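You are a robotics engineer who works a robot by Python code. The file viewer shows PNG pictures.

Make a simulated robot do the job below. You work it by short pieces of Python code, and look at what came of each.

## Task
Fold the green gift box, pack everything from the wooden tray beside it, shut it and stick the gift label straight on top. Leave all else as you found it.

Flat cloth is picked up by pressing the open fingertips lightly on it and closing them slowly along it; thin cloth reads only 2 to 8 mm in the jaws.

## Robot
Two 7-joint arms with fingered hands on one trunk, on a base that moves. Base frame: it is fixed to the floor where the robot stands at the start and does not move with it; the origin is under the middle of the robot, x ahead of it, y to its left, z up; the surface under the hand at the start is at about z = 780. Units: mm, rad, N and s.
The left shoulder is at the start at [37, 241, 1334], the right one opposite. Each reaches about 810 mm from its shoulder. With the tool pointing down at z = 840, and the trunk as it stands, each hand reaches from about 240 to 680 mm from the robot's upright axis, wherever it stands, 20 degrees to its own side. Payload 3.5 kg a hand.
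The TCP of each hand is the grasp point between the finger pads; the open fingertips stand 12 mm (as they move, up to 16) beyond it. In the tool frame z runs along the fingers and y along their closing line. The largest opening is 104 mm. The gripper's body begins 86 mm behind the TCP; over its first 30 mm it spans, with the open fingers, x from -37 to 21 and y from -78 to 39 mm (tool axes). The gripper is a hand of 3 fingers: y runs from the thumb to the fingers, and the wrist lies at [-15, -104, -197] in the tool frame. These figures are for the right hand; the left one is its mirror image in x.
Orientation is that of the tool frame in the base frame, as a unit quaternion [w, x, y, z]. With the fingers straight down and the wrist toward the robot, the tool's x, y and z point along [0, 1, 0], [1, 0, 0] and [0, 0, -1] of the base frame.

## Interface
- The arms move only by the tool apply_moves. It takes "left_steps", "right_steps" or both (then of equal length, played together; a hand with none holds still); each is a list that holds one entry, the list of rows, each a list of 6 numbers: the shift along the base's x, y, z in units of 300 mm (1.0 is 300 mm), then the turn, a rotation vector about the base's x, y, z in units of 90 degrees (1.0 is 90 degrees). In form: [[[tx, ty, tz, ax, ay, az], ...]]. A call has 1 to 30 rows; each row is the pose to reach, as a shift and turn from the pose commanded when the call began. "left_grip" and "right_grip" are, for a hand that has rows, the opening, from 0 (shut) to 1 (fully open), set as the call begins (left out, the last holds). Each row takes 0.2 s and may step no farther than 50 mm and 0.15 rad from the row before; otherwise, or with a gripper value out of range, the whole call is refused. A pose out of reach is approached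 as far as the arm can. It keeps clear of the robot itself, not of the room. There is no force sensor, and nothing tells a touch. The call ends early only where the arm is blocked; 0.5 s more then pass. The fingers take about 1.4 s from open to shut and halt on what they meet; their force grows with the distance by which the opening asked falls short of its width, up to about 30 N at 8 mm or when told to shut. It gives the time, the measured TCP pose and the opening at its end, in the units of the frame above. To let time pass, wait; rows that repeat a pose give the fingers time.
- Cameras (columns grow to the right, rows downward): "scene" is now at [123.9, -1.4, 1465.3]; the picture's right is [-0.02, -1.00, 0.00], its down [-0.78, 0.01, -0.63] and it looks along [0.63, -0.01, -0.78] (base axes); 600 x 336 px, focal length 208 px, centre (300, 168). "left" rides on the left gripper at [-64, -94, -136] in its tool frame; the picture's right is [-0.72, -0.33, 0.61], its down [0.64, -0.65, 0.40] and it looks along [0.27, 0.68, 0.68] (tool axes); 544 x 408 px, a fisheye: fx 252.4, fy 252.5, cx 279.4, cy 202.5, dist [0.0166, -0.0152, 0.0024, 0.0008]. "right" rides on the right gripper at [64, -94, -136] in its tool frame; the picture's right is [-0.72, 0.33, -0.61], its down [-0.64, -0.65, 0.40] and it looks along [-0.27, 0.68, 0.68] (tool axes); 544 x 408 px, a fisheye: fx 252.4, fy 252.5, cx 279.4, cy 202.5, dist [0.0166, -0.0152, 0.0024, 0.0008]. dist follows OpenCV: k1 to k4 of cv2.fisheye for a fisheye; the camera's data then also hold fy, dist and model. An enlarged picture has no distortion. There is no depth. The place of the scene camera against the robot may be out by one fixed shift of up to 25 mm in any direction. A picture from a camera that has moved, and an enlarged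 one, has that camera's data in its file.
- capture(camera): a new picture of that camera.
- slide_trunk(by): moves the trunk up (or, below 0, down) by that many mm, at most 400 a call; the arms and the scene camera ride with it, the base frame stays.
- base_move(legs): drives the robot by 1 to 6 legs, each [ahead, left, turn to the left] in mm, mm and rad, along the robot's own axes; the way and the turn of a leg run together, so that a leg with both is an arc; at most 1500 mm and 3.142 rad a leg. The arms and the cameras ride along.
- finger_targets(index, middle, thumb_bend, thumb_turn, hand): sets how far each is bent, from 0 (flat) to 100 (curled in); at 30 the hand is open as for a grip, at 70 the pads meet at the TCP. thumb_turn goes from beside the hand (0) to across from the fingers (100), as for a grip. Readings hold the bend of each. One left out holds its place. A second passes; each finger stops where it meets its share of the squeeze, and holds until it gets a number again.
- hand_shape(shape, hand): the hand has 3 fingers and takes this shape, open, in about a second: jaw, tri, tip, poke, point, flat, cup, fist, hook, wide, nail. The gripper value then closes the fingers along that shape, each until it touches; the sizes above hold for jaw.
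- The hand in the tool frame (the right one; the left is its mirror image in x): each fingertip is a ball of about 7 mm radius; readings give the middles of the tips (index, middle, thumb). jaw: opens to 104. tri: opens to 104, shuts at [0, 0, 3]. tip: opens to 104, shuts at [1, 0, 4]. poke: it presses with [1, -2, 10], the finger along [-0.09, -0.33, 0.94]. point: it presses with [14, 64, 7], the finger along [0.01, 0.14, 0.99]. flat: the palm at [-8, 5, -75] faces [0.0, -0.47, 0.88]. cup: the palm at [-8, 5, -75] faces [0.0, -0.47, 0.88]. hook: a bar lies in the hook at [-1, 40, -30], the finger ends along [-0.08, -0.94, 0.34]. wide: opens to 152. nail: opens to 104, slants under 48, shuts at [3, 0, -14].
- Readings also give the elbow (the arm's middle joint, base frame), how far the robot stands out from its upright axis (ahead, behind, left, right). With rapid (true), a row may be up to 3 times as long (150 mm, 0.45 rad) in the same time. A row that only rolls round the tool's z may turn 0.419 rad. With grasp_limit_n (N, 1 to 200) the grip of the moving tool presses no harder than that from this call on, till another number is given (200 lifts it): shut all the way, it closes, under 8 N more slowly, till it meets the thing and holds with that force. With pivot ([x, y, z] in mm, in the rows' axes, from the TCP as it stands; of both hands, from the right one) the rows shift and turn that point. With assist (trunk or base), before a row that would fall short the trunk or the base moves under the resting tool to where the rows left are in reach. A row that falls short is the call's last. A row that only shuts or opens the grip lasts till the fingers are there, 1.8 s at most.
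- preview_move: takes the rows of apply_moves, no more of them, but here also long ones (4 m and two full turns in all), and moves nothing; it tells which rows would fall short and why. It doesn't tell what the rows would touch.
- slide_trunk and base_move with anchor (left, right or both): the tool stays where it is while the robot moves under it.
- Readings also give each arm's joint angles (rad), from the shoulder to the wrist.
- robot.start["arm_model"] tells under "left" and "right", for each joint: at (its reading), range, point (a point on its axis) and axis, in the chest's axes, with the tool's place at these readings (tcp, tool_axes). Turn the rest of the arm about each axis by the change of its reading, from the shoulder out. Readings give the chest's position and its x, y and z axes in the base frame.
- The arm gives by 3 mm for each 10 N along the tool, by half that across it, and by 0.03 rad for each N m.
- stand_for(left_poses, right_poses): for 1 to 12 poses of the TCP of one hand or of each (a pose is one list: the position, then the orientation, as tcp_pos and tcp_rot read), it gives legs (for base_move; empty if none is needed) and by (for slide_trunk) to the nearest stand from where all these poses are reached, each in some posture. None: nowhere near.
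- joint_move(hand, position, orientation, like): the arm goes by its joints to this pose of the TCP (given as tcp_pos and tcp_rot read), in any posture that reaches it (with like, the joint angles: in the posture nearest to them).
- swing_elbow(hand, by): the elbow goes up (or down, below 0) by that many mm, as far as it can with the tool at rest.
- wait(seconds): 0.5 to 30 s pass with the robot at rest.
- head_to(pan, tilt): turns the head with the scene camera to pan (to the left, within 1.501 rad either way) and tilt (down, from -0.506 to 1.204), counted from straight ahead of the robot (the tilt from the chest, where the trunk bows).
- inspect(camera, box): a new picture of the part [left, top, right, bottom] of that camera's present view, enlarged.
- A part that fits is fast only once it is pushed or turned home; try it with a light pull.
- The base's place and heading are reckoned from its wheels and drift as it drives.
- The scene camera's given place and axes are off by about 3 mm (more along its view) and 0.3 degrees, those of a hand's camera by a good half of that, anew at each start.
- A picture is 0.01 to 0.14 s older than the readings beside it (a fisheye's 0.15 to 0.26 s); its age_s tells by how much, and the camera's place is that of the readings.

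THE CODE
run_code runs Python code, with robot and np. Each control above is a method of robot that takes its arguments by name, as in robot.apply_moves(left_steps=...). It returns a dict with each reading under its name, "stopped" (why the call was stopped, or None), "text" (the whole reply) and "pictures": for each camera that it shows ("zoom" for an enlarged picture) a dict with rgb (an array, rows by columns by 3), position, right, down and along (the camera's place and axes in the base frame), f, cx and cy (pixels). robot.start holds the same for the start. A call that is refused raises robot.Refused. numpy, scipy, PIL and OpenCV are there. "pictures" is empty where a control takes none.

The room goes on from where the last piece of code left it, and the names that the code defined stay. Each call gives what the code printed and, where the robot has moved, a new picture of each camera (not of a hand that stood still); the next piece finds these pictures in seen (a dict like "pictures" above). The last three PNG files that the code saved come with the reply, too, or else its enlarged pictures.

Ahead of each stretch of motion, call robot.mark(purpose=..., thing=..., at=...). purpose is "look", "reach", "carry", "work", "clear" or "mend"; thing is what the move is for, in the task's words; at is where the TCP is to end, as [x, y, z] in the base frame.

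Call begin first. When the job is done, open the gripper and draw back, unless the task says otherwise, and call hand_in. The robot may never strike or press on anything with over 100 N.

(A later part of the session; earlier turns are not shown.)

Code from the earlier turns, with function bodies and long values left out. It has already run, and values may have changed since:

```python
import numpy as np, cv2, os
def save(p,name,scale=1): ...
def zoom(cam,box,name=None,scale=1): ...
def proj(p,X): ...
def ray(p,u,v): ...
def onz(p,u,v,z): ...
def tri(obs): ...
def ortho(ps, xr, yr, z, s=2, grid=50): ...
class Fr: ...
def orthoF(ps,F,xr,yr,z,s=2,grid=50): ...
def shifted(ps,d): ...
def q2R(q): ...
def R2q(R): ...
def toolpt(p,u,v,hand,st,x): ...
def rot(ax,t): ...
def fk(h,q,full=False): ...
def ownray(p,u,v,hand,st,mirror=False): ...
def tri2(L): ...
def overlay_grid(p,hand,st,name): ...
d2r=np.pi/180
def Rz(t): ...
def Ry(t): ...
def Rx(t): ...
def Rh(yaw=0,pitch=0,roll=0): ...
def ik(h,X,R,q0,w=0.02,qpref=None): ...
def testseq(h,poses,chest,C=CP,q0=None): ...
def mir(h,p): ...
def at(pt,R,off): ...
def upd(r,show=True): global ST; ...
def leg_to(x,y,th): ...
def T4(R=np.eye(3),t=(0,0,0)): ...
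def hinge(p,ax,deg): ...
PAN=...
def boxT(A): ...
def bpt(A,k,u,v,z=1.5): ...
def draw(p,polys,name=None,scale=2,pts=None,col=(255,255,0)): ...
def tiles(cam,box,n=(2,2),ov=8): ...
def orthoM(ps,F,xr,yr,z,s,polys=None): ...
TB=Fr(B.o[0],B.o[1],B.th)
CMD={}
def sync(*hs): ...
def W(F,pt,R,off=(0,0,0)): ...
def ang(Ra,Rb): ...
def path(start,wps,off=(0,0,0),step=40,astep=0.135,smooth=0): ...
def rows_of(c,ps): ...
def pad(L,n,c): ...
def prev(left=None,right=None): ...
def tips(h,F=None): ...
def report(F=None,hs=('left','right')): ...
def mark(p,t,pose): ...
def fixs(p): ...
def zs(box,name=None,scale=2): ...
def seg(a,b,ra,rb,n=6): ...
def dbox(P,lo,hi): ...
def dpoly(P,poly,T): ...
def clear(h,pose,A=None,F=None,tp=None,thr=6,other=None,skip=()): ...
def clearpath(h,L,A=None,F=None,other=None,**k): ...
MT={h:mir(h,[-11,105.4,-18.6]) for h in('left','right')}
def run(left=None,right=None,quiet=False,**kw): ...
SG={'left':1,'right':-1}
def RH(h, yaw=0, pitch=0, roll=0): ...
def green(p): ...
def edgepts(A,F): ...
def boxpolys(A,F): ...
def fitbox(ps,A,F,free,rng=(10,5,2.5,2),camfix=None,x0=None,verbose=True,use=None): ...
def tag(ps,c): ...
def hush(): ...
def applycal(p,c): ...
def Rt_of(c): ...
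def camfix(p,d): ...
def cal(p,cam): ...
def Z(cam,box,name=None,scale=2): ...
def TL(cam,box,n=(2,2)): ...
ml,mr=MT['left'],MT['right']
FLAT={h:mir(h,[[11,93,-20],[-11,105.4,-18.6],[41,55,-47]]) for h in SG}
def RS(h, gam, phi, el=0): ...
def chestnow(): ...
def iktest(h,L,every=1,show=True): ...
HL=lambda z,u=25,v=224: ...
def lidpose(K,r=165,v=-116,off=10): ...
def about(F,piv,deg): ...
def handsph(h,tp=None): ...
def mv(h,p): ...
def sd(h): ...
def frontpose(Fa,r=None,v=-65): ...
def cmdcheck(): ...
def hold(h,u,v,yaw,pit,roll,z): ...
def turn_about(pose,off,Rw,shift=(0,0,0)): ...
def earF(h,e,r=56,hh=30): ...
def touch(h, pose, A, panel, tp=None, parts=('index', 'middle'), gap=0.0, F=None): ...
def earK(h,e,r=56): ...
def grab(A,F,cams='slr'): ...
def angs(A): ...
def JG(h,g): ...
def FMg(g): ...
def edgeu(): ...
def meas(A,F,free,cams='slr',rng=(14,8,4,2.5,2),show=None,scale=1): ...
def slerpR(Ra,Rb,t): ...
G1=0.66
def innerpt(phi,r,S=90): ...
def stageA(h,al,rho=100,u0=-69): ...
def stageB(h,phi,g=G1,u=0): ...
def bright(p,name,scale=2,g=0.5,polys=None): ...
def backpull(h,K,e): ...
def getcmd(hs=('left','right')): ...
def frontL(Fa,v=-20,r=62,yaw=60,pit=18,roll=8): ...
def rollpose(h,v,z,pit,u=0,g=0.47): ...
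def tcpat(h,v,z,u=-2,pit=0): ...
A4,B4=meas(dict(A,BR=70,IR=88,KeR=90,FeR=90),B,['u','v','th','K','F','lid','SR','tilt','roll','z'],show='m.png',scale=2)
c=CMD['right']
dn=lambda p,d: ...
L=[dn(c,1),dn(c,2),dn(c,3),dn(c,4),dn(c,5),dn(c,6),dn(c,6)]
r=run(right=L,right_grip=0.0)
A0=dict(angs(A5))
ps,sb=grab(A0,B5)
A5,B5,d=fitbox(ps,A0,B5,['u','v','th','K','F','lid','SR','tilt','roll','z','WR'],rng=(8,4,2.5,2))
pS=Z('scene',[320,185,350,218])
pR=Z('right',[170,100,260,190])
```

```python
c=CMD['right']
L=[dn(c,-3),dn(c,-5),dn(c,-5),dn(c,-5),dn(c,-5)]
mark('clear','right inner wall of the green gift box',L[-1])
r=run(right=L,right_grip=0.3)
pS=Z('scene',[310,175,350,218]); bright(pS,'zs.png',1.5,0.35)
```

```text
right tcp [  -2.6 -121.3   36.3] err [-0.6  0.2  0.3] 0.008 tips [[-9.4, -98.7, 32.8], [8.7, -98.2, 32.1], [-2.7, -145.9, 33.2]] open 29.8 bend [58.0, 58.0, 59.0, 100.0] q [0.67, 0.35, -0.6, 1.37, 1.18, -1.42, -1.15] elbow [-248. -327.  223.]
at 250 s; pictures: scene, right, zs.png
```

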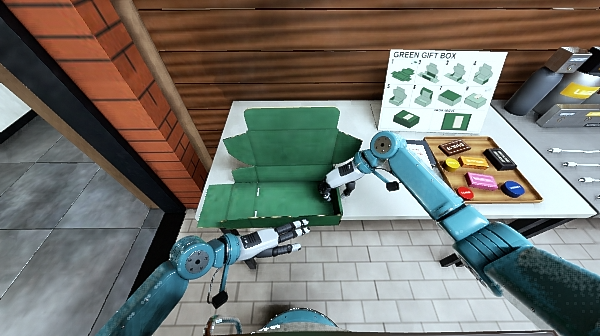

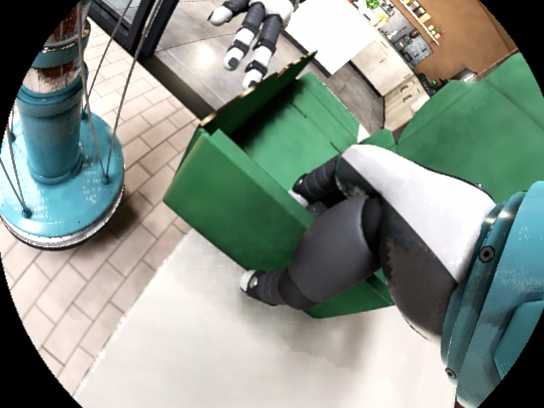

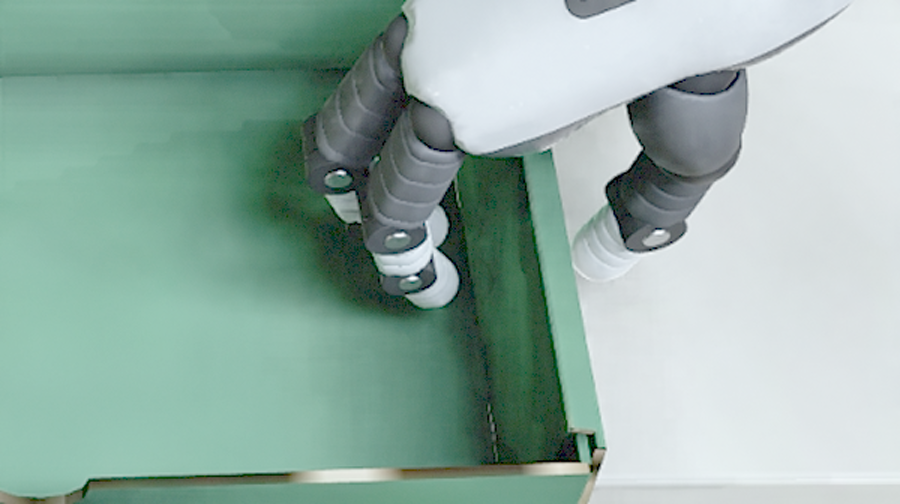

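```python
A=dict(angs(A5),SR=90,BR=90,IR=90,FeR=90,KeR=90,KeL=0,FeL=0)
A,B=meas(A,B5,['u','v','th','K','F','lid','WR','WL'])
def rhold(u,v,z,yaw=55,pit=6): return W(B,[u,v,z],RH('right',yaw,pit,0),(0,0,4))
SH=JG('right',0)
for yaw,pit in [(45,0),(55,6),(62,6),(55,14)]:
    print(yaw,pit,clear('right',rhold(0,-5,9.6,yaw,pit),A,B,tp=SH,thr=25,skip=('base',)))
def earK2(e,r,hh,yaw,pit,roll,h='left'):
    k='Ke'+sd(h); AA=dict(A); AA[k]=e
    pt=bpt(AA,k,82+hh,SG[h]*(125+r),-7.5)
    return touch(h,W(B,pt,RH(h,yaw,pit,roll),MT[h]),AA,k,FLAT[h]),AA
RHOLD=rhold(0,-5,9.6,55,6)
def contactinfo(h,pose,AA,k,tp):
    sp=handsph(h,tp); T=boxT(AA)[k]; o=[]
    for part,(C,r) in sp.items():
        P=B.l(pose[0]+C@pose[1].T); d=dpoly(P,PAN[k],T)-r; i=d.argmin()
        if d[i]<4: q=np.linalg.inv(T)@np.r_[P[i],1]; o.append((part,int(i),len(r)-1,round(float(d[i]),1),q[:3].round().tolist()))
    return o
for e,r,hh,yaw,pit,roll in [(0,40,45,76,4,0),(20,50,36,72,0,0),(45,52,34,72,-2,4),(70,54,34,74,-4,12),(95,54,36,74,-6,16),(120,54,38,70,-8,16),(145,54,40,64,-8,14),(160,54,42,58,-8,12),(172,54,42,54,-8,10)]:
    pz,AA=earK2(e,r,hh,yaw,pit,roll)
    print(e,B.l(pz[0]+pz[1]@ml).round(),clear('left',pz,AA,B,tp=FLAT['left'],other=(RHOLD,SH),thr=8),contactinfo('left',pz,AA,'KeL',FLAT['left']))
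```

```text
fit n 633 med 0.93 delta {'u': 3.73, 'v': -0.04, 'th': 0.22, 'K': 3.53, 'F': -1.67, 'lid': -6.21, 'WR': 1.69, 'WL': -1.32} | pose in TB [-166.     3.9] 0.97 {'K': 90.3, 'lid': 3.2, 'KeR': 90.0, 'WR': 8.1, 'F': 85.3, 'SR': 90.0, 'BR': 90.0, 'IR': 90.0, 'FeL': 0.0, 'FeR': 90.0, 'KeL': 0.0, 'WL': -1.3} {'tuck': 47, 'WL': 39, 'KeL': 28, 'SL': 28, 'IL': 86, 'base': 104, 'F': 128, 'FeL': 30, 'lid': 8, 'WR': 39, 'K': 8, 'SR': 34, 'IR': 8, 'FeR': 28, 'KeR': 18}
45 0 {'index/table': 2.6, 'middle/table': 2.1, 'thumb/table': 3.1}
55 6 {'index/table': 3.3, 'middle/table': 2.8, 'thumb/table': 2.3}
62 6 {'index/table': 3.3, 'middle/table': 2.8, 'thumb/table': 2.3}
55 14 {'index/table': 4.3, 'middle/table': 3.8, 'thumb/table': 1.1, 'wrist/FeR': 21.7, 'wrist/SR': 22.1, 'wrist/BR': 19.4, 'wrist/IR': 19.7}
0 [122. 165.  47.] {'index/KeL': 0.4} [('index', 6, 10, 0.4, [151.0, 195.0, -9.0])]
20 [ 94. 183.  37.] {'index/KeL': 0.5} [('index', 8, 10, 0.5, [131.0, 197.0, -9.0])]
45 [ 61. 178.  35.] {'index/KeL': 0.5} [('index', 10, 10, 0.5, [120.0, 198.0, -8.0])]
70 [ 35. 154.  35.] {'index/KeL': 0.5, 'middle/KeL': 3.2} [('index', 10, 10, 0.5, [123.0, 203.0, -7.0]), ('middle', 10, 10, 3.2, [116.0, 179.0, -10.0])]
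95 [ 27. 129.  37.] {'index/KeL': 7.9, 'middle/KeL': 0.5} [('middle', 10, 10, 0.5, [118.0, 179.0, -8.0])]
120 [ 31. 106.  39.] {'middle/KeL': 0.5} [('middle', 10, 10, 0.5, [120.0, 179.0, -7.0])]
145 [44. 86. 41.] {'middle/KeL': 0.5} [('middle', 10, 10, 0.5, [122.0, 179.0, -7.0])]
160 [55. 77. 43.] {'middle/KeL': 0.5} [('middle', 10, 10, 0.5, [124.0, 179.0, -8.0])]
172 [66. 73. 43.] {'middle/KeL': 0.5} [('middle', 10, 10, 0.5, [124.0, 179.0, -8.0])]
at 250 s; pictures: none, as the robot has not moved
```

```python
KS=[(0,40,45,76,4,0),(20,48,38,73,1,1),(45,50,36,72,-2,6),(70,52,35,73,-4,14),(95,54,36,73,-6,17),(120,54,38,70,-8,16),(145,54,40,64,-8,14),(160,54,42,58,-8,12),(169,54,42,55,-8,10)]
PK=[earK2(*k)[0] for k in KS]
c0=CMD['left']; m0=B.l(c0[0]+c0[1]@ml); Rl0=B.R.T@c0[1]
pk0=B.l(PK[0][0]+PK[0][1]@ml); Rk0=B.R.T@PK[0][1]
L1=path(c0,[W(B,m0+[-18,22,12],Rl0,ml),W(B,[-118,90,125],Rl0,ml)],ml)
R1=path(CMD['right'],[tcpat('right',123,104)],step=20)
n=max(len(L1),len(R1)); print(len(L1),len(R1))
L2=path(L1[-1],[W(B,[20,225,130],RH('left',72,12,4),ml),W(B,[pk0[0]+10,228,62],Rk0,ml),W(B,pk0+[10,0,0],Rk0,ml)],ml)
R2=path(R1[-1],[rhold(0,-50,100,72,3),rhold(0,-5,55,55,6),rhold(0,-5,22,55,6),rhold(0,-5,9,55,6)+(7,)],(0,0,4))
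print(len(L2),len(R2))
clearpath('left',L1[1:]+L2,A,B,tp=FLAT['left'],other=[(p,SH) for p in (pad(R1,n,CMD['right'])[1:]+R2)])
clearpath('right',R1[1:]+R2,A,B,tp=JG('right',0.3),skip=('base',))
prev(left=pad(L1,n,c0)+L2+path(L2[-1],PK,ml,step=20),right=pad(R1,n,CMD['right'])+R2)
```

```text
4 4
11 9
left clearance {}
right clearance {'index/table': (4.4, 11), 'middle/table': (3.9, 11), 'thumb/table': (0.0, 11)}
30 rows; every row is in reach
left fingertips at the last pose, as now bent (base frame): [[590.0, 366.0, 832.0], [613.0, 369.0, 821.0], [551.0, 384.0, 865.0]]
right fingertips at the last pose, as now bent (base frame): [[550.0, 320.0, 791.0], [563.0, 309.0, 791.0], [525.0, 281.0, 787.0]]
at 250 s; pictures: scene
```

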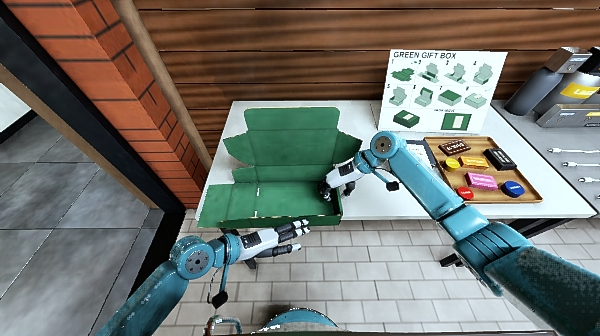

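```python
mark('reach','back-left ear and floor of the green gift box',L2[-1])
run(left=L1,right=R1,quiet=True)
run(left=L2,right=R2,right_grip=0.0)
A6,B6=meas(A,B,['u','v','th','K','F','lid','WR','tilt','roll','z'],show='m.png',scale=2)
```

```text
left tcp [100.8 261.8  18.6] err [ 4.9 -1.3 -2. ] 0.012 tips [[111.6, 166.5, 48.2], [136.3, 163.6, 43.9], [73.0, 201.0, 69.0]] open 95.8 bend [0.0, 0.0, 70.0, 0.0] q [0.94, 0.43, -0.51, 0.63, 1.39, -1.3, -1.56] elbow [-182.  346.  285.]
right tcp [-1.1 -5.1 13.7] err [-0.8  0.3  0.7] 0.008 tips [[-4.8, 1.8, 10.0], [7.2, -8.5, 11.3], [-0.8, -6.4, 12.6]] open 0.0 bend [70.0, 72.0, 71.0, 100.0] q [0.53, 0.21, -0.77, 1.52, 0.64, -0.97, -0.28] elbow [-279. -291.  187.]
fit n 646 med 0.8 delta {'u': -0.47, 'v': 0.88, 'th': -0.12, 'K': -5.03, 'F': 1.22, 'lid': 6.29, 'WR': 3.81, 'tilt': 0.35, 'roll': -0.13, 'z': 1.05} | pose in TB [-166.5    4.8] 0.85 {'K': 85.3, 'lid': 9.5, 'KeR': 90.0, 'WR': 11.9, 'F': 86.5, 'SR': 90.0, 'BR': 90.0, 'IR': 90.0, 'FeL': 0.0, 'FeR': 90.0, 'KeL': 0.0, 'WL': -1.3} {'lid': 8, 'tuck': 53, 'WL': 56, 'K': 14, 'KeL': 27, 'SL': 41, 'IL': 88, 'base': 68, 'F': 159, 'FeL': 38, 'WR': 32, 'SR': 31, 'IR': 22, 'FeR': 9}
at 254 s; pictures: scene, right, left, m.png
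```

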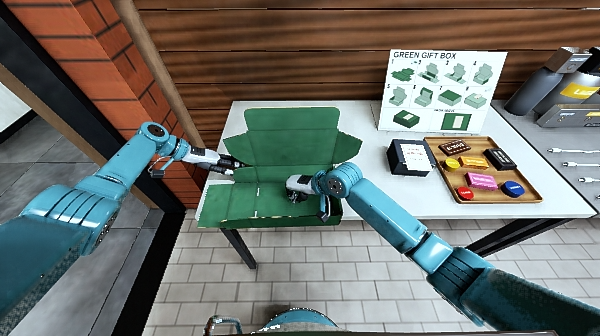

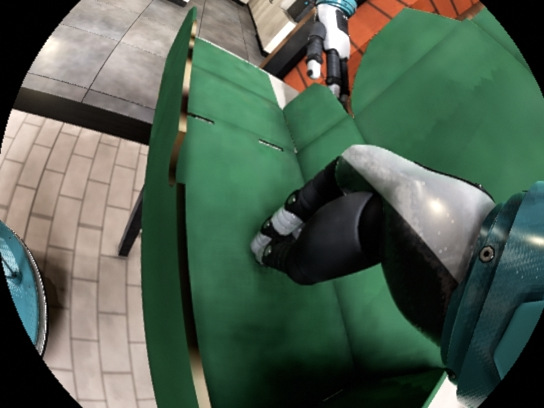

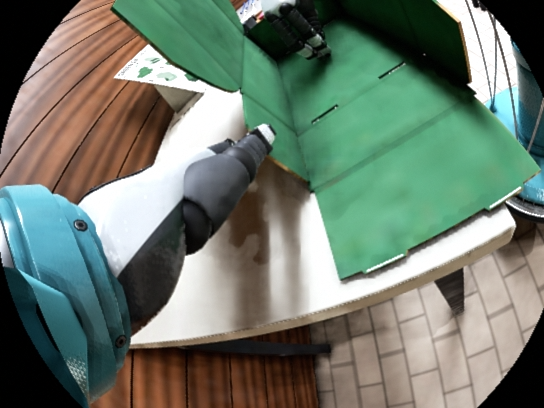

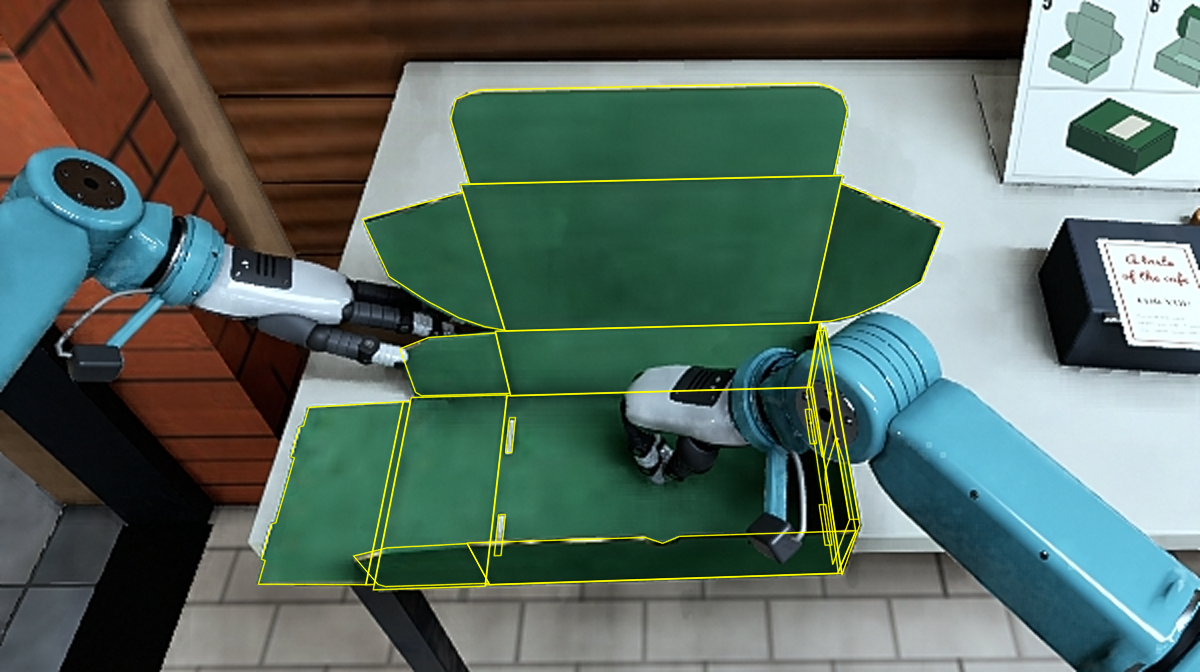

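```python
A=angs(A6); B=B6; sync('left')
def earK2(e,r,hh,yaw,pit,roll,h='left'):
    k='Ke'+sd(h); AA=dict(A,K=np.interp(e,[0,20,100,140],[86,88,88,85.5])); AA[k]=e
    pt=bpt(AA,k,82+hh,SG[h]*(125+r),-7.5)
    return touch(h,W(B,pt,RH(h,yaw,pit,roll),MT[h]),AA,k,FLAT[h]),AA
PK=[earK2(*k)[0] for k in KS]
L=path(CMD['left'],PK,ml,step=16)
c=CMD['right']; Rr=[dn(c,2),dn(c,3.5)]
L=[path(CMD['left'],PK[:1],ml,step=6)[0]]+path(path(CMD['left'],PK[:1],ml,step=6)[0],PK,ml,step=16)
mark('work','back-left ear of the green gift box',L[-1])
print(len(L))
run(left=L,right=Rr)
A6,B6=meas(dict(A,KeL=165),B,['u','v','th','K','F','lid','KeL'],show='m.png',scale=2)
```

```text
19
left tcp [-10.7 151.7  43.1] err [-4.4 -1.3  0. ] 0.007 tips [[38.8, 66.7, 56.8], [61.9, 70.6, 45.6], [-1.8, 82.4, 89.2]] open 0.0 bend [0.0, 0.0, 70.0, 0.0] q [0.6, 0.55, -0.62, 1.59, 1.06, -1.29, -0.36] elbow [-256.  377.  231.]
right tcp [-0.8 -6.2 13.6] err [-1.   0.   4.1] 0.009 tips [[-4.5, 0.7, 9.9], [7.6, -9.6, 11.2], [-0.5, -7.5, 12.5]] open 0.0 bend [70.0, 72.0, 71.0, 100.0] q [0.53, 0.22, -0.77, 1.53, 0.65, -0.96, -0.28] elbow [-276. -291.  189.]
fit n 540 med 0.86 delta {'u': -1.18, 'v': 0.22, 'th': -0.11, 'K': 2.11, 'F': -7.02, 'lid': -2.96, 'KeL': -12.93} | pose in TB [-167.7    5. ] 0.74 {'K': 87.4, 'lid': 6.5, 'KeR': 90.0, 'WR': 11.9, 'F': 79.5, 'SR': 90.0, 'BR': 90.0, 'IR': 90.0, 'FeL': 0.0, 'FeR': 90.0, 'KeL': 152.1, 'WL': -1.3} {'tuck': 40, 'WL': 49, 'base': 121, 'K': 18, 'KeL': 16, 'IL': 74, 'F': 44, 'FeL': 9, 'SL': 57, 'lid': 9, 'WR': 45, 'FeR': 23, 'SR': 29, 'IR': 5, 'KeR': 1}
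at 258 s; pictures: scene, left, m.png
```

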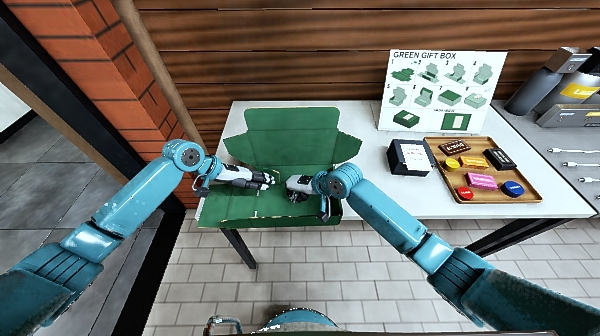

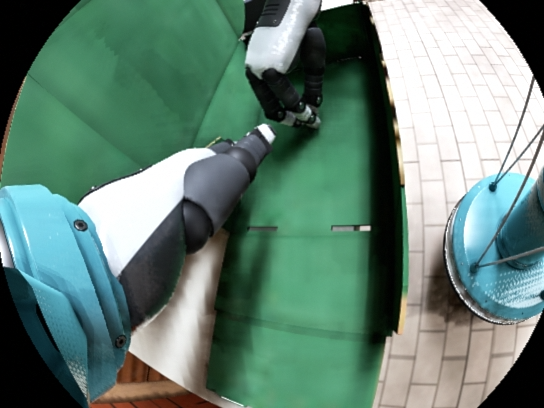

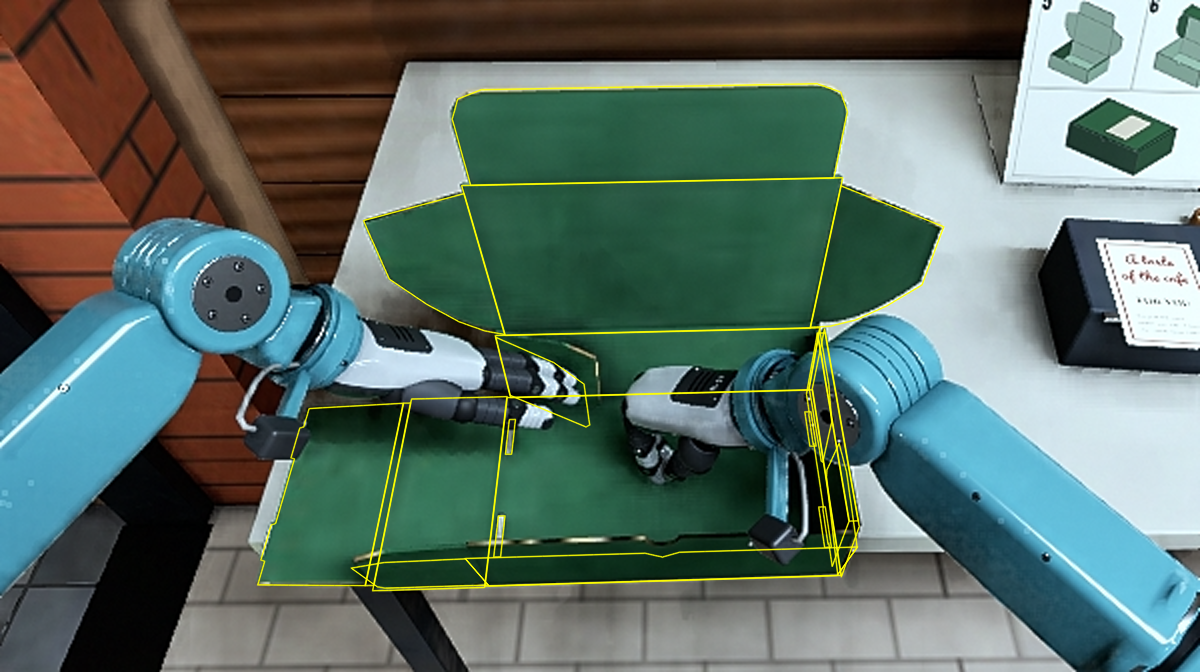

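```python
A=dict(A,K=86,F=86.5,lid=9,KeL=88); B=Fr(*( (B.o[:2]+B6.o[:2])/2 ),B.th)
def earF2(e,r,hh,yaw,pit,roll,h='left'):
    k='Fe'+sd(h); AA=dict(A,F=np.interp(e,[0,20,100,140],[86.5,88,88,86])); AA[k]=e
    pt=bpt(AA,k,-82-hh,SG[h]*(125+r),-7.5)
    return touch(h,W(B,pt,RH(h,yaw,pit,roll),MT[h]),AA,k,FLAT[h]),AA
FS=[(-12,54,40,55,0,5),(0,54,40,55,0,5),(25,54,40,60,-2,6),(50,54,40,67,-4,8),(75,54,38,75,-6,10),(100,56,36,84,-9,10),(125,60,35,94,-12,8),(145,63,35,101,-14,5),(160,66,35,106,-16,3),(170,66,35,108,-17,2)]
PF=[]
for k in FS:
    pz,AA=earF2(*k); PF.append(pz)
    print(k[0],B.l(pz[0]+pz[1]@ml).round(),clear('left',pz,AA,B,tp=FLAT['left'],other=(RHOLD,SH),thr=8),contactinfo('left',pz,AA,'FeL',FLAT['left']))
c0=CMD['left']; m0=B.l(c0[0]+c0[1]@ml); Rl0=B.R.T@c0[1]
pf0=B.l(PF[0][0]+PF[0][1]@ml); Rf0=B.R.T@PF[0][1]
L1=path(c0,[W(B,m0+[-26,10,10],Rl0,ml)+(15,),W(B,[15,105,100],Rl0,ml),W(B,[-110,175,105],Rf0,ml),PF[0]],ml)
clearpath('left',L1[2:],A,B,tp=FLAT['left'],other=(RHOLD,SH),skip=('KeL',))
prev(left=L1+path(L1[-1],PF[1:],ml,step=16))
```

```text
-12 [-104.  176.   40.] {'middle/FeL': 0.5} [('middle', 10, 10, 0.5, [-122.0, 179.0, -8.0])]
0 [-93. 179.  41.] {'middle/FeL': 0.5} [('middle', 10, 10, 0.5, [-122.0, 179.0, -8.0])]
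25 [-69. 178.  42.] {'middle/FeL': 0.5} [('middle', 10, 10, 0.5, [-122.0, 179.0, -7.0])]
50 [-48. 166.  43.] {'middle/FeL': 0.5} [('middle', 10, 10, 0.5, [-122.0, 179.0, -8.0])]
75 [-33. 147.  41.] {'middle/FeL': 0.5} [('middle', 10, 10, 0.5, [-120.0, 179.0, -8.0])]
100 [-27. 124.  39.] {'index/FeL': 5.6, 'middle/FeL': 0.5} [('middle', 10, 10, 0.5, [-118.0, 181.0, -7.0])]
125 [-29.  99.  39.] {'index/FeL': 0.5, 'middle/FeL': 1.8} [('index', 10, 10, 0.5, [-125.0, 161.0, -7.0]), ('middle', 10, 10, 1.8, [-117.0, 185.0, -9.0])]
145 [-36.  82.  40.] {'index/FeL': 0.5, 'middle/FeL': 7.2, 'thumb/F': 5.7, 'thumb/FeL': 5.0} [('index', 10, 10, 0.5, [-125.0, 165.0, -7.0])]
160 [-44.  70.  39.] {'index/FeL': 0.5, 'thumb/F': -0.9, 'thumb/FeL': -2.5} [('index', 10, 10, 0.5, [-124.0, 169.0, -7.0]), ('thumb', 10, 10, -2.5, [-163.0, 130.0, -4.0])]
170 [-51.  64.  39.] {'index/FeL': 0.5, 'thumb/F': -6.1, 'thumb/FeL': -4.5} [('index', 10, 10, 0.5, [-124.0, 171.0, -7.0]), ('thumb', 10, 10, -4.5, [-163.0, 133.0, 2.0])]
left clearance {}
25 rows; every row is in reach
left fingertips at the last pose, as now bent (base frame): [[475.0, 388.0, 829.0], [492.0, 371.0, 820.0], [462.0, 428.0, 863.0]]
at 258 s; pictures: scene
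```

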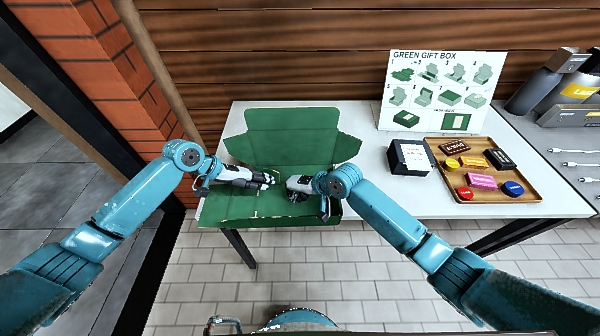

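```python
FS=[(-12,54,42,55,0,5),(0,54,42,55,0,5),(25,54,42,60,-2,6),(50,54,42,67,-4,8),(75,54,42,75,-6,10),(100,56,42,84,-9,10),(125,60,44,94,-12,9),(145,63,46,101,-15,7),(160,66,48,106,-18,6),(171,66,48,108,-19,5)]
PF=[]
for k in FS:
    pz,AA=earF2(*k); PF.append(pz)
    if k[0]>120: print(k[0],B.l(pz[0]+pz[1]@ml).round(),clear('left',pz,AA,B,tp=FLAT['left'],other=(RHOLD,SH),thr=8),contactinfo('left',pz,AA,'FeL',FLAT['left']))
Rf0=B.R.T@PF[0][1]
L1=path(c0,[W(B,m0+[-26,10,10],Rl0,ml)+(15,),W(B,[15,105,100],Rl0,ml),W(B,[-110,175,105],Rf0,ml),PF[0]],ml)
L2=path(L1[-1],PF[1:],ml,step=16)
r=prev(left=L1+L2)
if 'every row is in reach' in r['text']:
    mark('reach','front-left ear of the green gift box',L1[-1]); run(left=L1)
    A6,B6=meas(dict(A),B,['u','v','th','K','F','lid','KeL'],show='m.png',scale=2)
```

```text
125 [-30.  99.  48.] {'index/FeL': 0.5, 'middle/FeL': 1.8} [('index', 10, 10, 0.5, [-134.0, 161.0, -7.0]), ('middle', 10, 10, 1.8, [-126.0, 185.0, -9.0])]
145 [-36.  82.  51.] {'index/FeL': 0.5, 'middle/FeL': 7.2} [('index', 10, 10, 0.5, [-136.0, 165.0, -8.0])]
160 [-44.  70.  52.] {'index/FeL': 0.5} [('index', 10, 10, 0.5, [-139.0, 170.0, -8.0])]
171 [-53.  63.  51.] {'index/FeL': 0.5} [('index', 10, 10, 0.5, [-138.0, 172.0, -7.0])]
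25 rows; every row is in reach
left fingertips at the last pose, as now bent (base frame): [[474.0, 387.0, 843.0], [490.0, 371.0, 833.0], [461.0, 425.0, 880.0]]
left tcp [-181.6  255.5   27.2] err [-6.5  0.3  2.8] 0.002 tips [[-135.6, 171.4, 53.1], [-110.2, 174.9, 45.8], [-180.4, 189.0, 78.0]] open 0.0 bend [0.0, 0.0, 70.0, 0.0] q [-0.33, 1.11, -0.22, 2.15, 1.2, -0.73, -0.49] elbow [-435.  503.  315.]
fit n 497 med 0.7 delta {'u': 0.71, 'v': -1.53, 'th': 0.1, 'K': 2.48, 'F': -0.76, 'lid': -3.52, 'KeL': -9.45} | pose in TB [-166.4    3.4] 0.96 {'K': 88.5, 'lid': 5.5, 'KeR': 90.0, 'WR': 11.9, 'F': 85.7, 'SR': 90.0, 'BR': 90.0, 'IR': 90.0, 'FeL': 0.0, 'FeR': 90.0, 'KeL': 78.6, 'WL': -1.3} {'tuck': 48, 'WL': 49, 'KeL': 11, 'SL': 34, 'IL': 70, 'base': 64, 'F': 99, 'FeL': 21, 'lid': 9, 'WR': 17, 'K': 10, 'KeR': 3, 'SR': 33, 'IR': 12, 'FeR': 17}
at 261 s; pictures: scene, left, m.png
```

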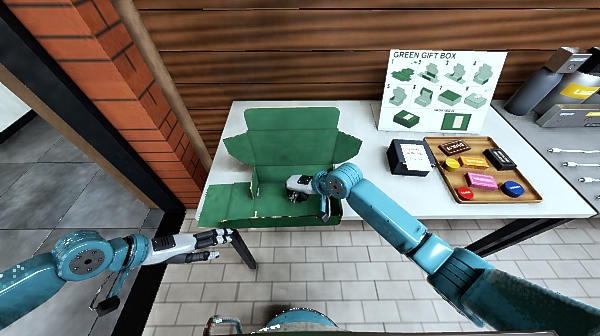

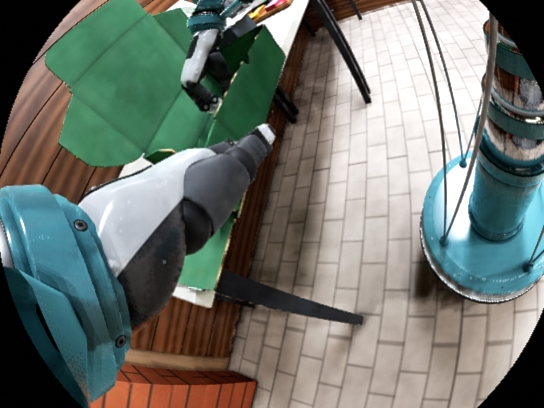

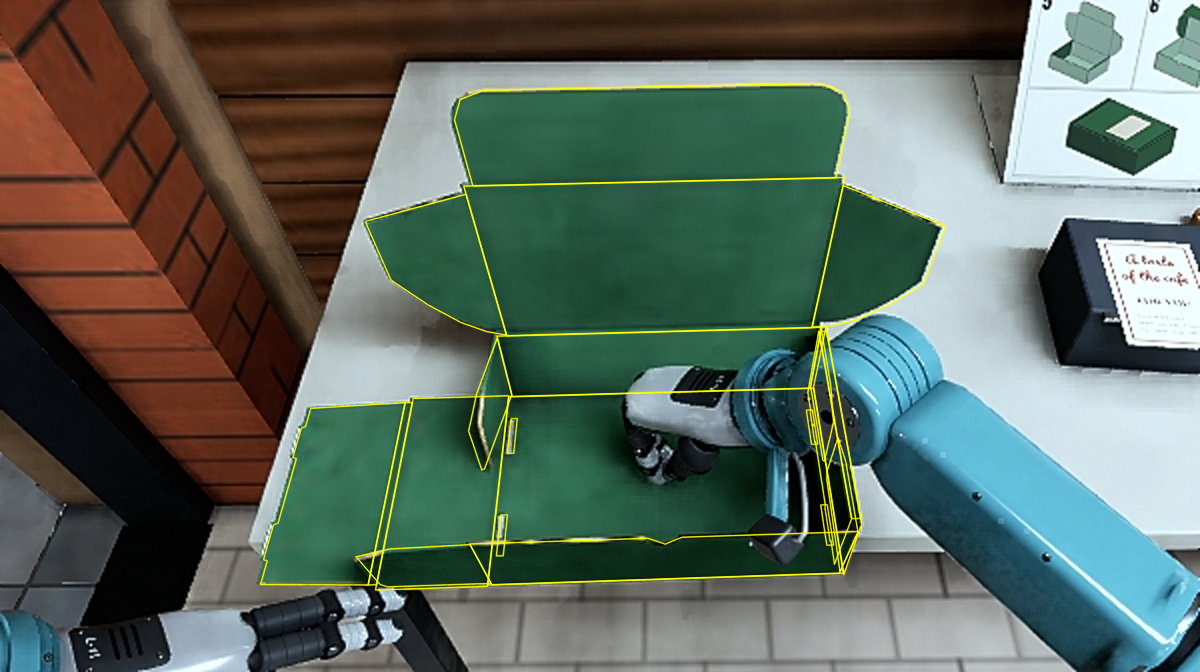

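```python
sync('left')
L2=path(CMD['left'],PF[1:-1],ml,step=16)
mark('work','front-left ear of the green gift box',L2[-1]); run(left=L2)
pS=Z('scene',[190,150,350,240]); bright(pS,'zs.png',1.5,0.6)
```

```text
left tcp [-25.6 174.9  68.6] err [2.1 0.1 0.5] 0.01 tips [[-60.7, 80.1, 62.9], [-41.1, 74.0, 49.1], [-78.8, 118.5, 100.0]] open 0.0 bend [0.0, 1.0, 70.0, 0.0] q [0.85, 0.53, -0.85, 1.51, 1.2, -1.64, -1.06] elbow [-206.  366.  267.]
at 264 s; pictures: scene, left, zs.png
```

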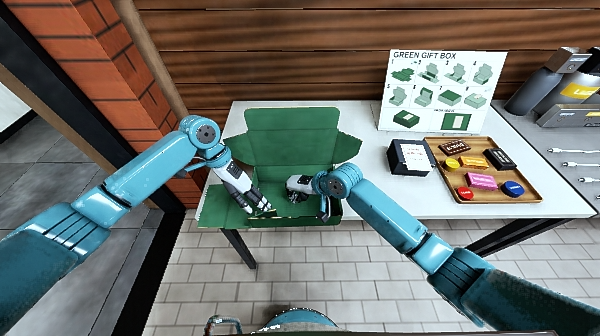

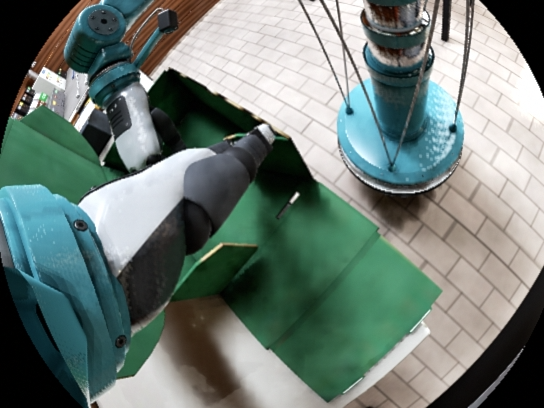

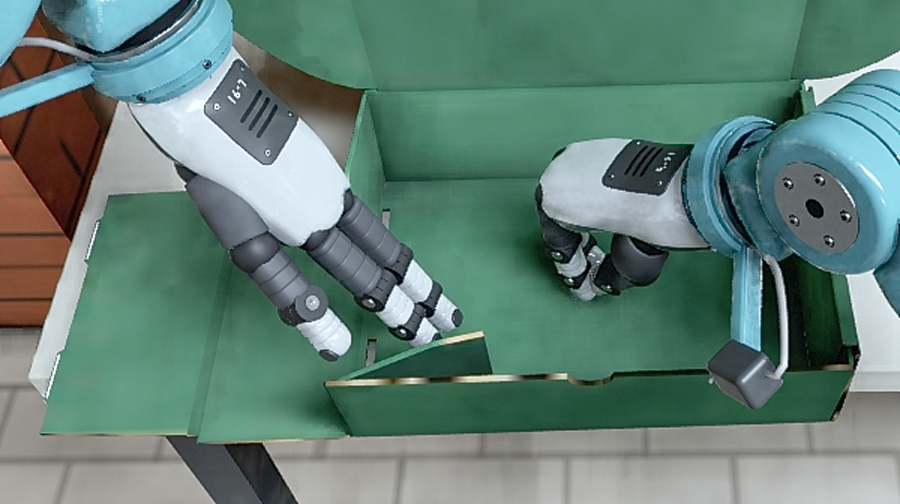

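```python
A=dict(A,KeL=80,FeL=80)
c0=CMD['left']; m0=B.l(c0[0]+c0[1]@ml); Rl0=B.R.T@c0[1]
RA0=RS('left',28,100,-6); RAm=slerpR(RH('left',70,0,5),RA0,0.45)
L1=path(c0,[W(B,m0+[16,4,14],Rl0,ml)+(15,),W(B,[-22,95,112],slerpR(Rl0,RH('left',85,0,5),0.5),ml),W(B,[-90,190,110],RH('left',70,5,5),ml),W(B,[-112,215,70],RAm,ml)],ml)
clearpath('left',L1[1:],A,B,tp=FLAT['left'],other=(RHOLD,SH),skip=('FeL',))
print(clear('left',L1[-1],A,B,tp=JG('left',1),thr=15), B.l(L1[-1][0]))
L2=path(L1[-1],[W(B,[-122,228,0],RA0,FMg(G1)),W(B,[-108,228,-33],RA0,FMg(G1))],FMg(G1),step=36)
L3=path(L2[-1],[W(B,[-69,228,-33],RA0,FMg(G1))+(21,)]+[stageA('left',a_) for a_ in[-6,2,10,20,30,40,50]],FMg(G1),step=24)
clearpath('left',L2,A,B,tp=JG('left',G1),thr=12); clearpath('left',L3,thr=12,tp=JG('left',G1))
r=prev(left=L1+L2+L3); print(len(L1),len(L2),len(L3))
```

```text
left clearance {}
{} [-204.2  244.    22.7]
left clearance {}
left clearance {'middle/table': (9.0, 3)}
37 rows; every row is in reach
left fingertips at the last pose, as now bent (base frame): [[552.0, 520.0, 904.0], [572.0, 518.0, 890.0], [499.0, 536.0, 904.0]]
15 10 12
at 264 s; pictures: scene
```

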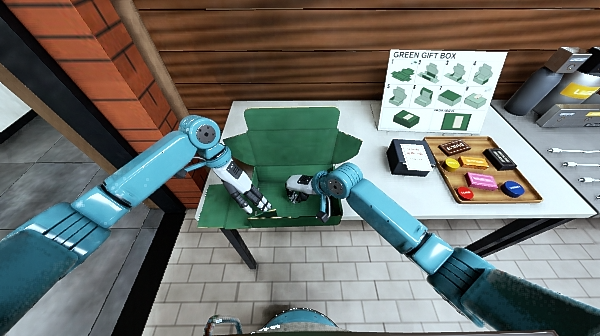

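```python
mark('reach','left side wall of the green gift box',L2[-1])
run(left=L1,quiet=True)
upd(robot.hand_shape(shape='jaw',hand='left'),False)
run(left=L2,left_grip=G1)
A6,B6=meas(dict(A),B,['u','v','th','K','F','lid','KeL','FeL'],show='m.png',scale=2)
report(B6); B_old=B; B=B6; edgeu()
```

```text
left tcp [-139.5  212.6  -41. ] err [ 6.7 -0.5 -1.3] 0.009 tips [[-102.5, 227.6, -28.5], [-99.4, 229.0, -45.0], [-176.1, 190.6, -49.2]] open 69.2 bend [44.0, 43.0, 43.0, 99.0] q [-0.25, 0.13, 0.19, 1.08, 2.51, -1.07, -1.19] elbow [-484.  283.  162.]
fit n 473 med 0.65 delta {'u': 0.72, 'v': 2.45, 'th': 0.11, 'K': -0.26, 'F': 0.63, 'lid': -0.02, 'KeL': 4.66, 'FeL': -1.77} | pose in TB [-166.4    7.3] 0.97 {'K': 85.7, 'lid': 9.0, 'KeR': 90.0, 'WR': 11.9, 'F': 87.1, 'SR': 90.0, 'BR': 90.0, 'IR': 90.0, 'FeL': 78.2, 'FeR': 90.0, 'KeL': 84.7, 'WL': -1.3} {'lid': 9, 'tuck': 52, 'WL': 59, 'K': 23, 'FeL': 15, 'KeL': 35, 'SL': 25, 'IL': 72, 'base': 60, 'F': 68, 'WR': 21, 'KeR': 9, 'IR': 9, 'SR': 8, 'FeR': 8}
left tcp [-139.8  210.4  -41. ] err [ 6.7 -0.5 -1.3] 0.009 tips [[-102.8, 225.4, -28.5], [-99.7, 226.8, -45.0], [-176.4, 188.5, -49.2]] open 69.2 bend [44.0, 43.0, 43.0, 99.0] q [-0.25, 0.13, 0.19, 1.08, 2.51, -1.07, -1.19] elbow [-484.  281.  162.]
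right tcp [-0.9 -8.7 13.5] err [-1.  0.  4.] 0.009 tips [[-4.6, -1.8, 9.8], [7.4, -12.2, 11.1], [0.6, -9.4, 11.8]] open 0.0 bend [71.0, 72.0, 72.0, 100.0] q [0.53, 0.22, -0.77, 1.53, 0.65, -0.96, -0.28] elbow [-277. -293.  189.]
edge u at v=-250,0,250: [-56.8, -52.6, -48.4]
at 271 s; pictures: scene, left, m.png
```

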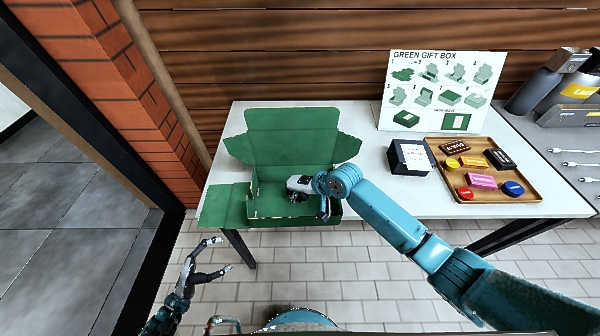

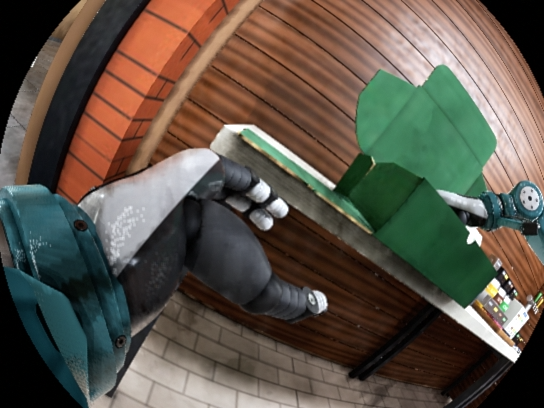

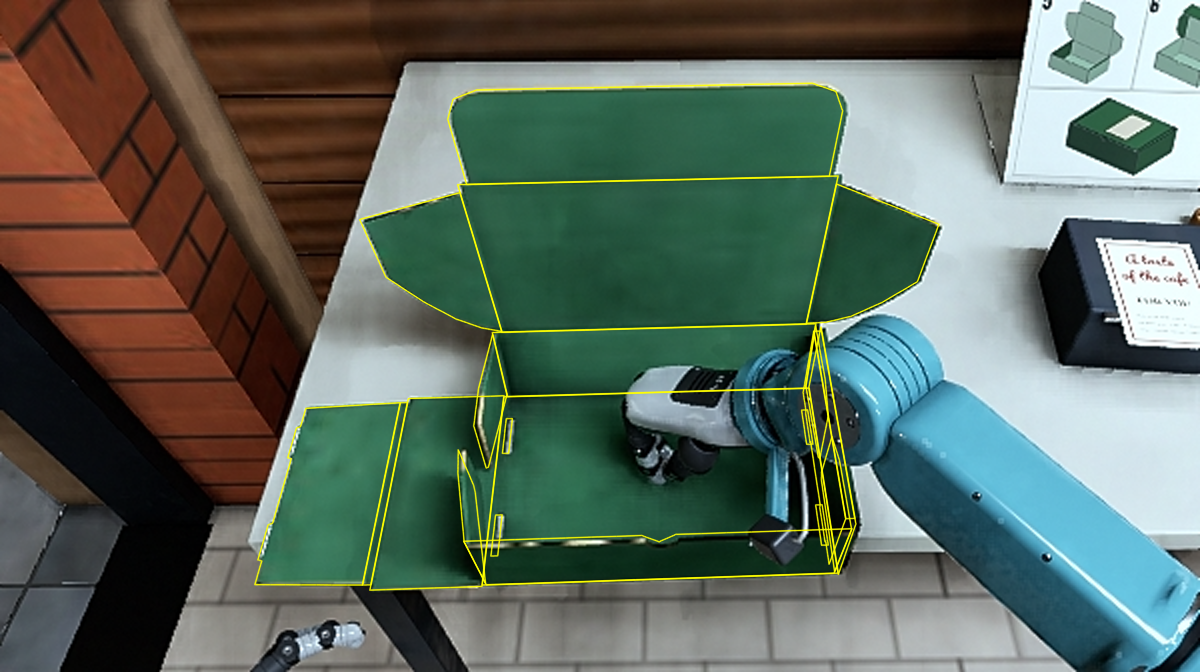

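```python
B=Fr(*TB.w([-166.6,5.0,0])[:2],TB.th+0.95*d2r); A=dict(angs(A6),KeL=81,FeL=79)
sync('left')
L3=path(CMD['left'],[W(B,[-69,228,-33],RA0,FMg(G1))+(17,)]+[stageA('left',a_) for a_ in[-6,2,10,20,30,40,48]],FMg(G1),step=24)
clearpath('left',L3,thr=12,tp=JG('left',G1))
mark('work','left side wall of the green gift box',L3[-1]); run(left=L3)
A6,B6=meas(dict(A,SL=44,BL=3,IL=3),B,['u','v','th','F','K','SL','BL','roll'],'slr',rng=(20,14,10,6,3,2),show='m.png',scale=2); report(B6)
pR=Z('right',[160,10,380,175]); bright(pR,'zr.png',1.5,0.6)
```

```text
left clearance {'middle/table': (8.9, 3)}
left tcp [-76.8 212.4  45.1] err [-2.8  0.8  3. ] 0.006 tips [[-48.5, 201.1, 74.2], [-37.3, 208.8, 63.1], [-108.7, 214.2, 15.6]] open 70.3 bend [43.0, 43.0, 43.0, 99.0] q [-0.09, 0.37, 0.1, 1.32, 2.27, -1.14, -1.33] elbow [-432.  348.  171.]
fit n 585 med 0.88 delta {'u': 0.22, 'v': 1.12, 'th': 0.16, 'F': -1.84, 'K': 0.13, 'SL': 4.87, 'BL': -1.61, 'roll': 0.21} | pose in TB [-166.4    6.1] 1.11 {'K': 85.9, 'lid': 9.0, 'KeR': 90.0, 'WR': 11.9, 'F': 85.3, 'SR': 90.0, 'BR': 90.0, 'IR': 90.0, 'FeL': 79.0, 'FeR': 90.0, 'KeL': 81.0, 'WL': -1.3, 'SL': 48.9, 'BL': 1.4, 'IL': 3.0} {'lid': 12, 'tuck': 74, 'WL': 62, 'K': 9, 'FeL': 7, 'KeL': 11, 'SL': 49, 'IL': 46, 'base': 97, 'F': 121, 'WR': 36, 'KeR': 13, 'IR': 22, 'SR': 17, 'FeR': 9}
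left tcp [-76.4 211.5  45.1] err [-2.7  0.8  3. ] 0.006 tips [[-48.1, 200.1, 74.2], [-37.0, 207.8, 63.1], [-108.3, 213.4, 15.6]] open 70.3 bend [43.0, 43.0, 43.0, 99.0] q [-0.09, 0.37, 0.1, 1.32, 2.27, -1.14, -1.33] elbow [-431.  348.  171.]
right tcp [-0.9 -7.5 13.5] err [-1.  0.  4.] 0.009 tips [[-4.6, -0.6, 9.8], [7.4, -11.0, 11.1], [0.5, -8.2, 11.8]] open 0.0 bend [71.0, 72.0, 72.0, 100.0] q [0.53, 0.22, -0.77, 1.53, 0.65, -0.96, -0.28] elbow [-279. -293.  190.]
at 274 s; pictures: scene, left, m.png, zr.png
```

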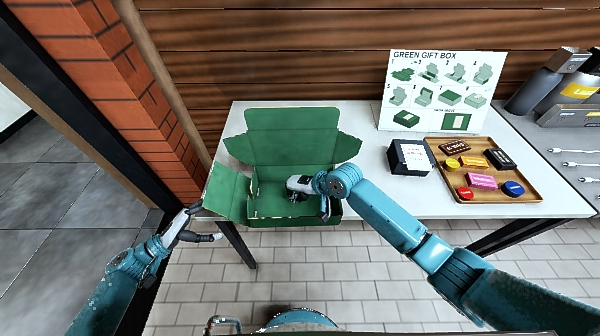

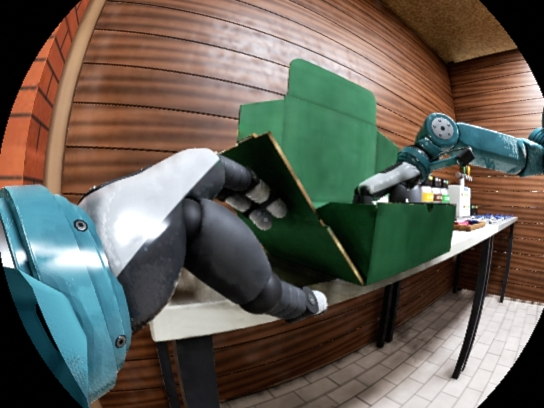

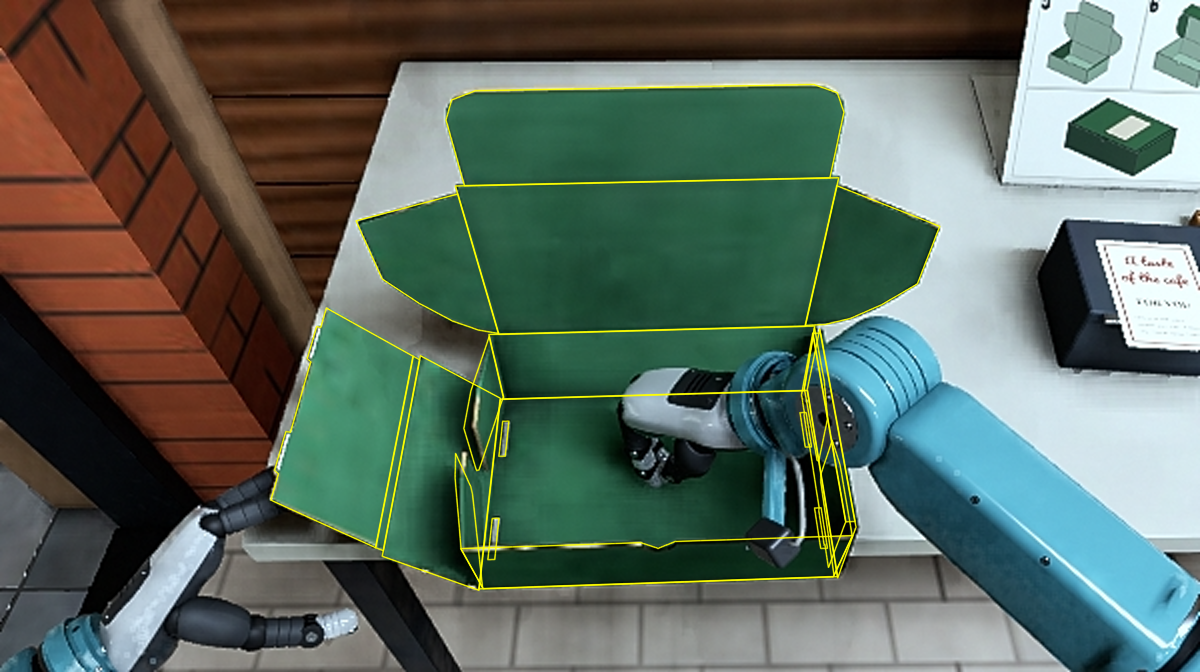

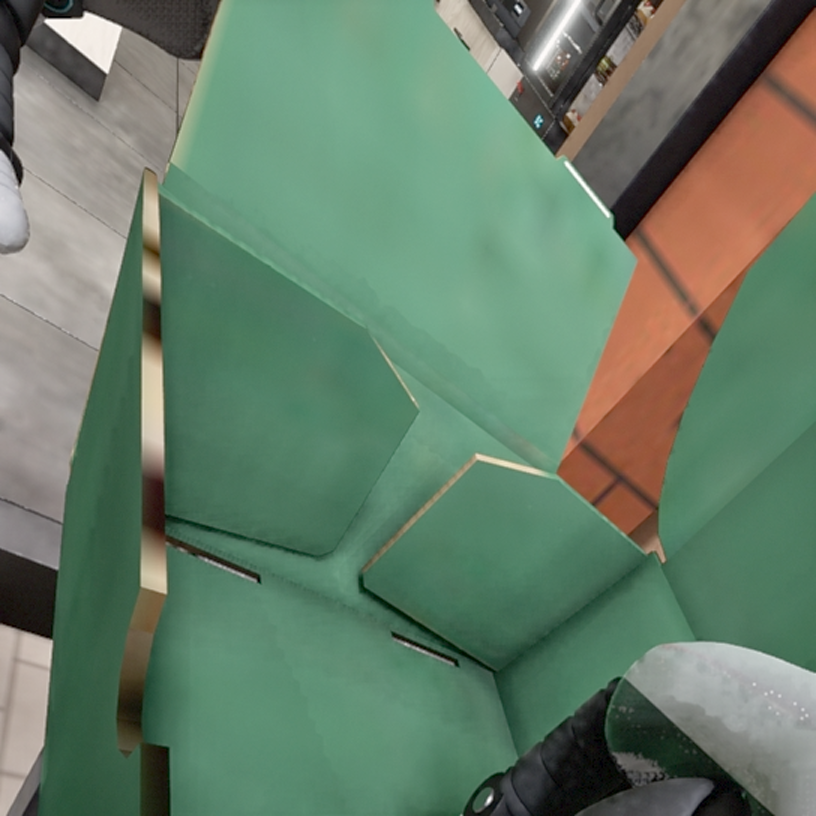

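```python
B=Fr(*TB.w([-166.5,5.3,0])[:2],TB.th+1.0*d2r)
L=path(CMD['left'],[stageA('left',a_) for a_ in(56,62,68,73,78)],FMg(G1),step=24)
mark('work','left side wall of the green gift box',L[-1]); run(left=L)
A6,B6=meas(dict(A,SL=78,BL=3,IL=3,FeL=88,KeL=88),B,['u','v','th','F','K','lid','WL','SL','BL'],'slr',rng=(14,10,6,3,2),show='m.png',scale=2); report(B6)
pR=Z('right',[200,0,420,165]); bright(pR,'zr.png',1.5,0.6)
```

```text
left tcp [-40.2 185.   69.2] err [-4.4 -0.8 -0.5] 0.005 tips [[-30.0, 156.1, 97.1], [-14.8, 160.5, 94.5], [-54.5, 208.8, 35.7]] open 68.6 bend [44.0, 43.0, 43.0, 99.0] q [0.15, 0.51, -0.07, 1.38, 2.04, -1.23, -1.53] elbow [-363.  380.  191.]
fit n 530 med 1.06 delta {'u': 0.81, 'v': -1.36, 'th': 0.64, 'F': -1.87, 'K': 1.32, 'lid': -1.44, 'WL': -1.54, 'SL': -1.2, 'BL': -0.35} | pose in TB [-165.7    4. ] 1.64 {'K': 87.1, 'lid': 7.5, 'KeR': 90.0, 'WR': 11.9, 'F': 85.3, 'SR': 90.0, 'BR': 90.0, 'IR': 90.0, 'FeL': 88.0, 'FeR': 90.0, 'KeL': 88.0, 'WL': -2.9, 'SL': 76.8, 'BL': 2.6, 'IL': 3.0} {'tuck': 69, 'WL': 47, 'K': 8, 'FeL': 18, 'KeL': 14, 'SL': 26, 'IL': 40, 'base': 95, 'F': 118, 'lid': 6, 'WR': 30, 'KeR': 5, 'SR': 26, 'FeR': 18, 'IR': 10}
left tcp [-38.9 186.8  69.2] err [-4.4 -0.7 -0.5] 0.005 tips [[-29.0, 157.8, 97.1], [-13.8, 162.0, 94.5], [-53.0, 210.8, 35.7]] open 68.6 bend [44.0, 43.0, 43.0, 99.0] q [0.15, 0.51, -0.07, 1.38, 2.04, -1.23, -1.53] elbow [-359.  386.  191.]
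right tcp [-1.7 -5.2 13.5] err [-1.   0.2  4. ] 0.009 tips [[-5.3, 1.8, 9.8], [6.6, -8.8, 11.1], [-0.2, -5.9, 11.8]] open 0.0 bend [71.0, 72.0, 72.0, 100.0] q [0.53, 0.22, -0.77, 1.53, 0.65, -0.96, -0.28] elbow [-283. -288.  190.]
at 276 s; pictures: scene, left, m.png, zr.png
```

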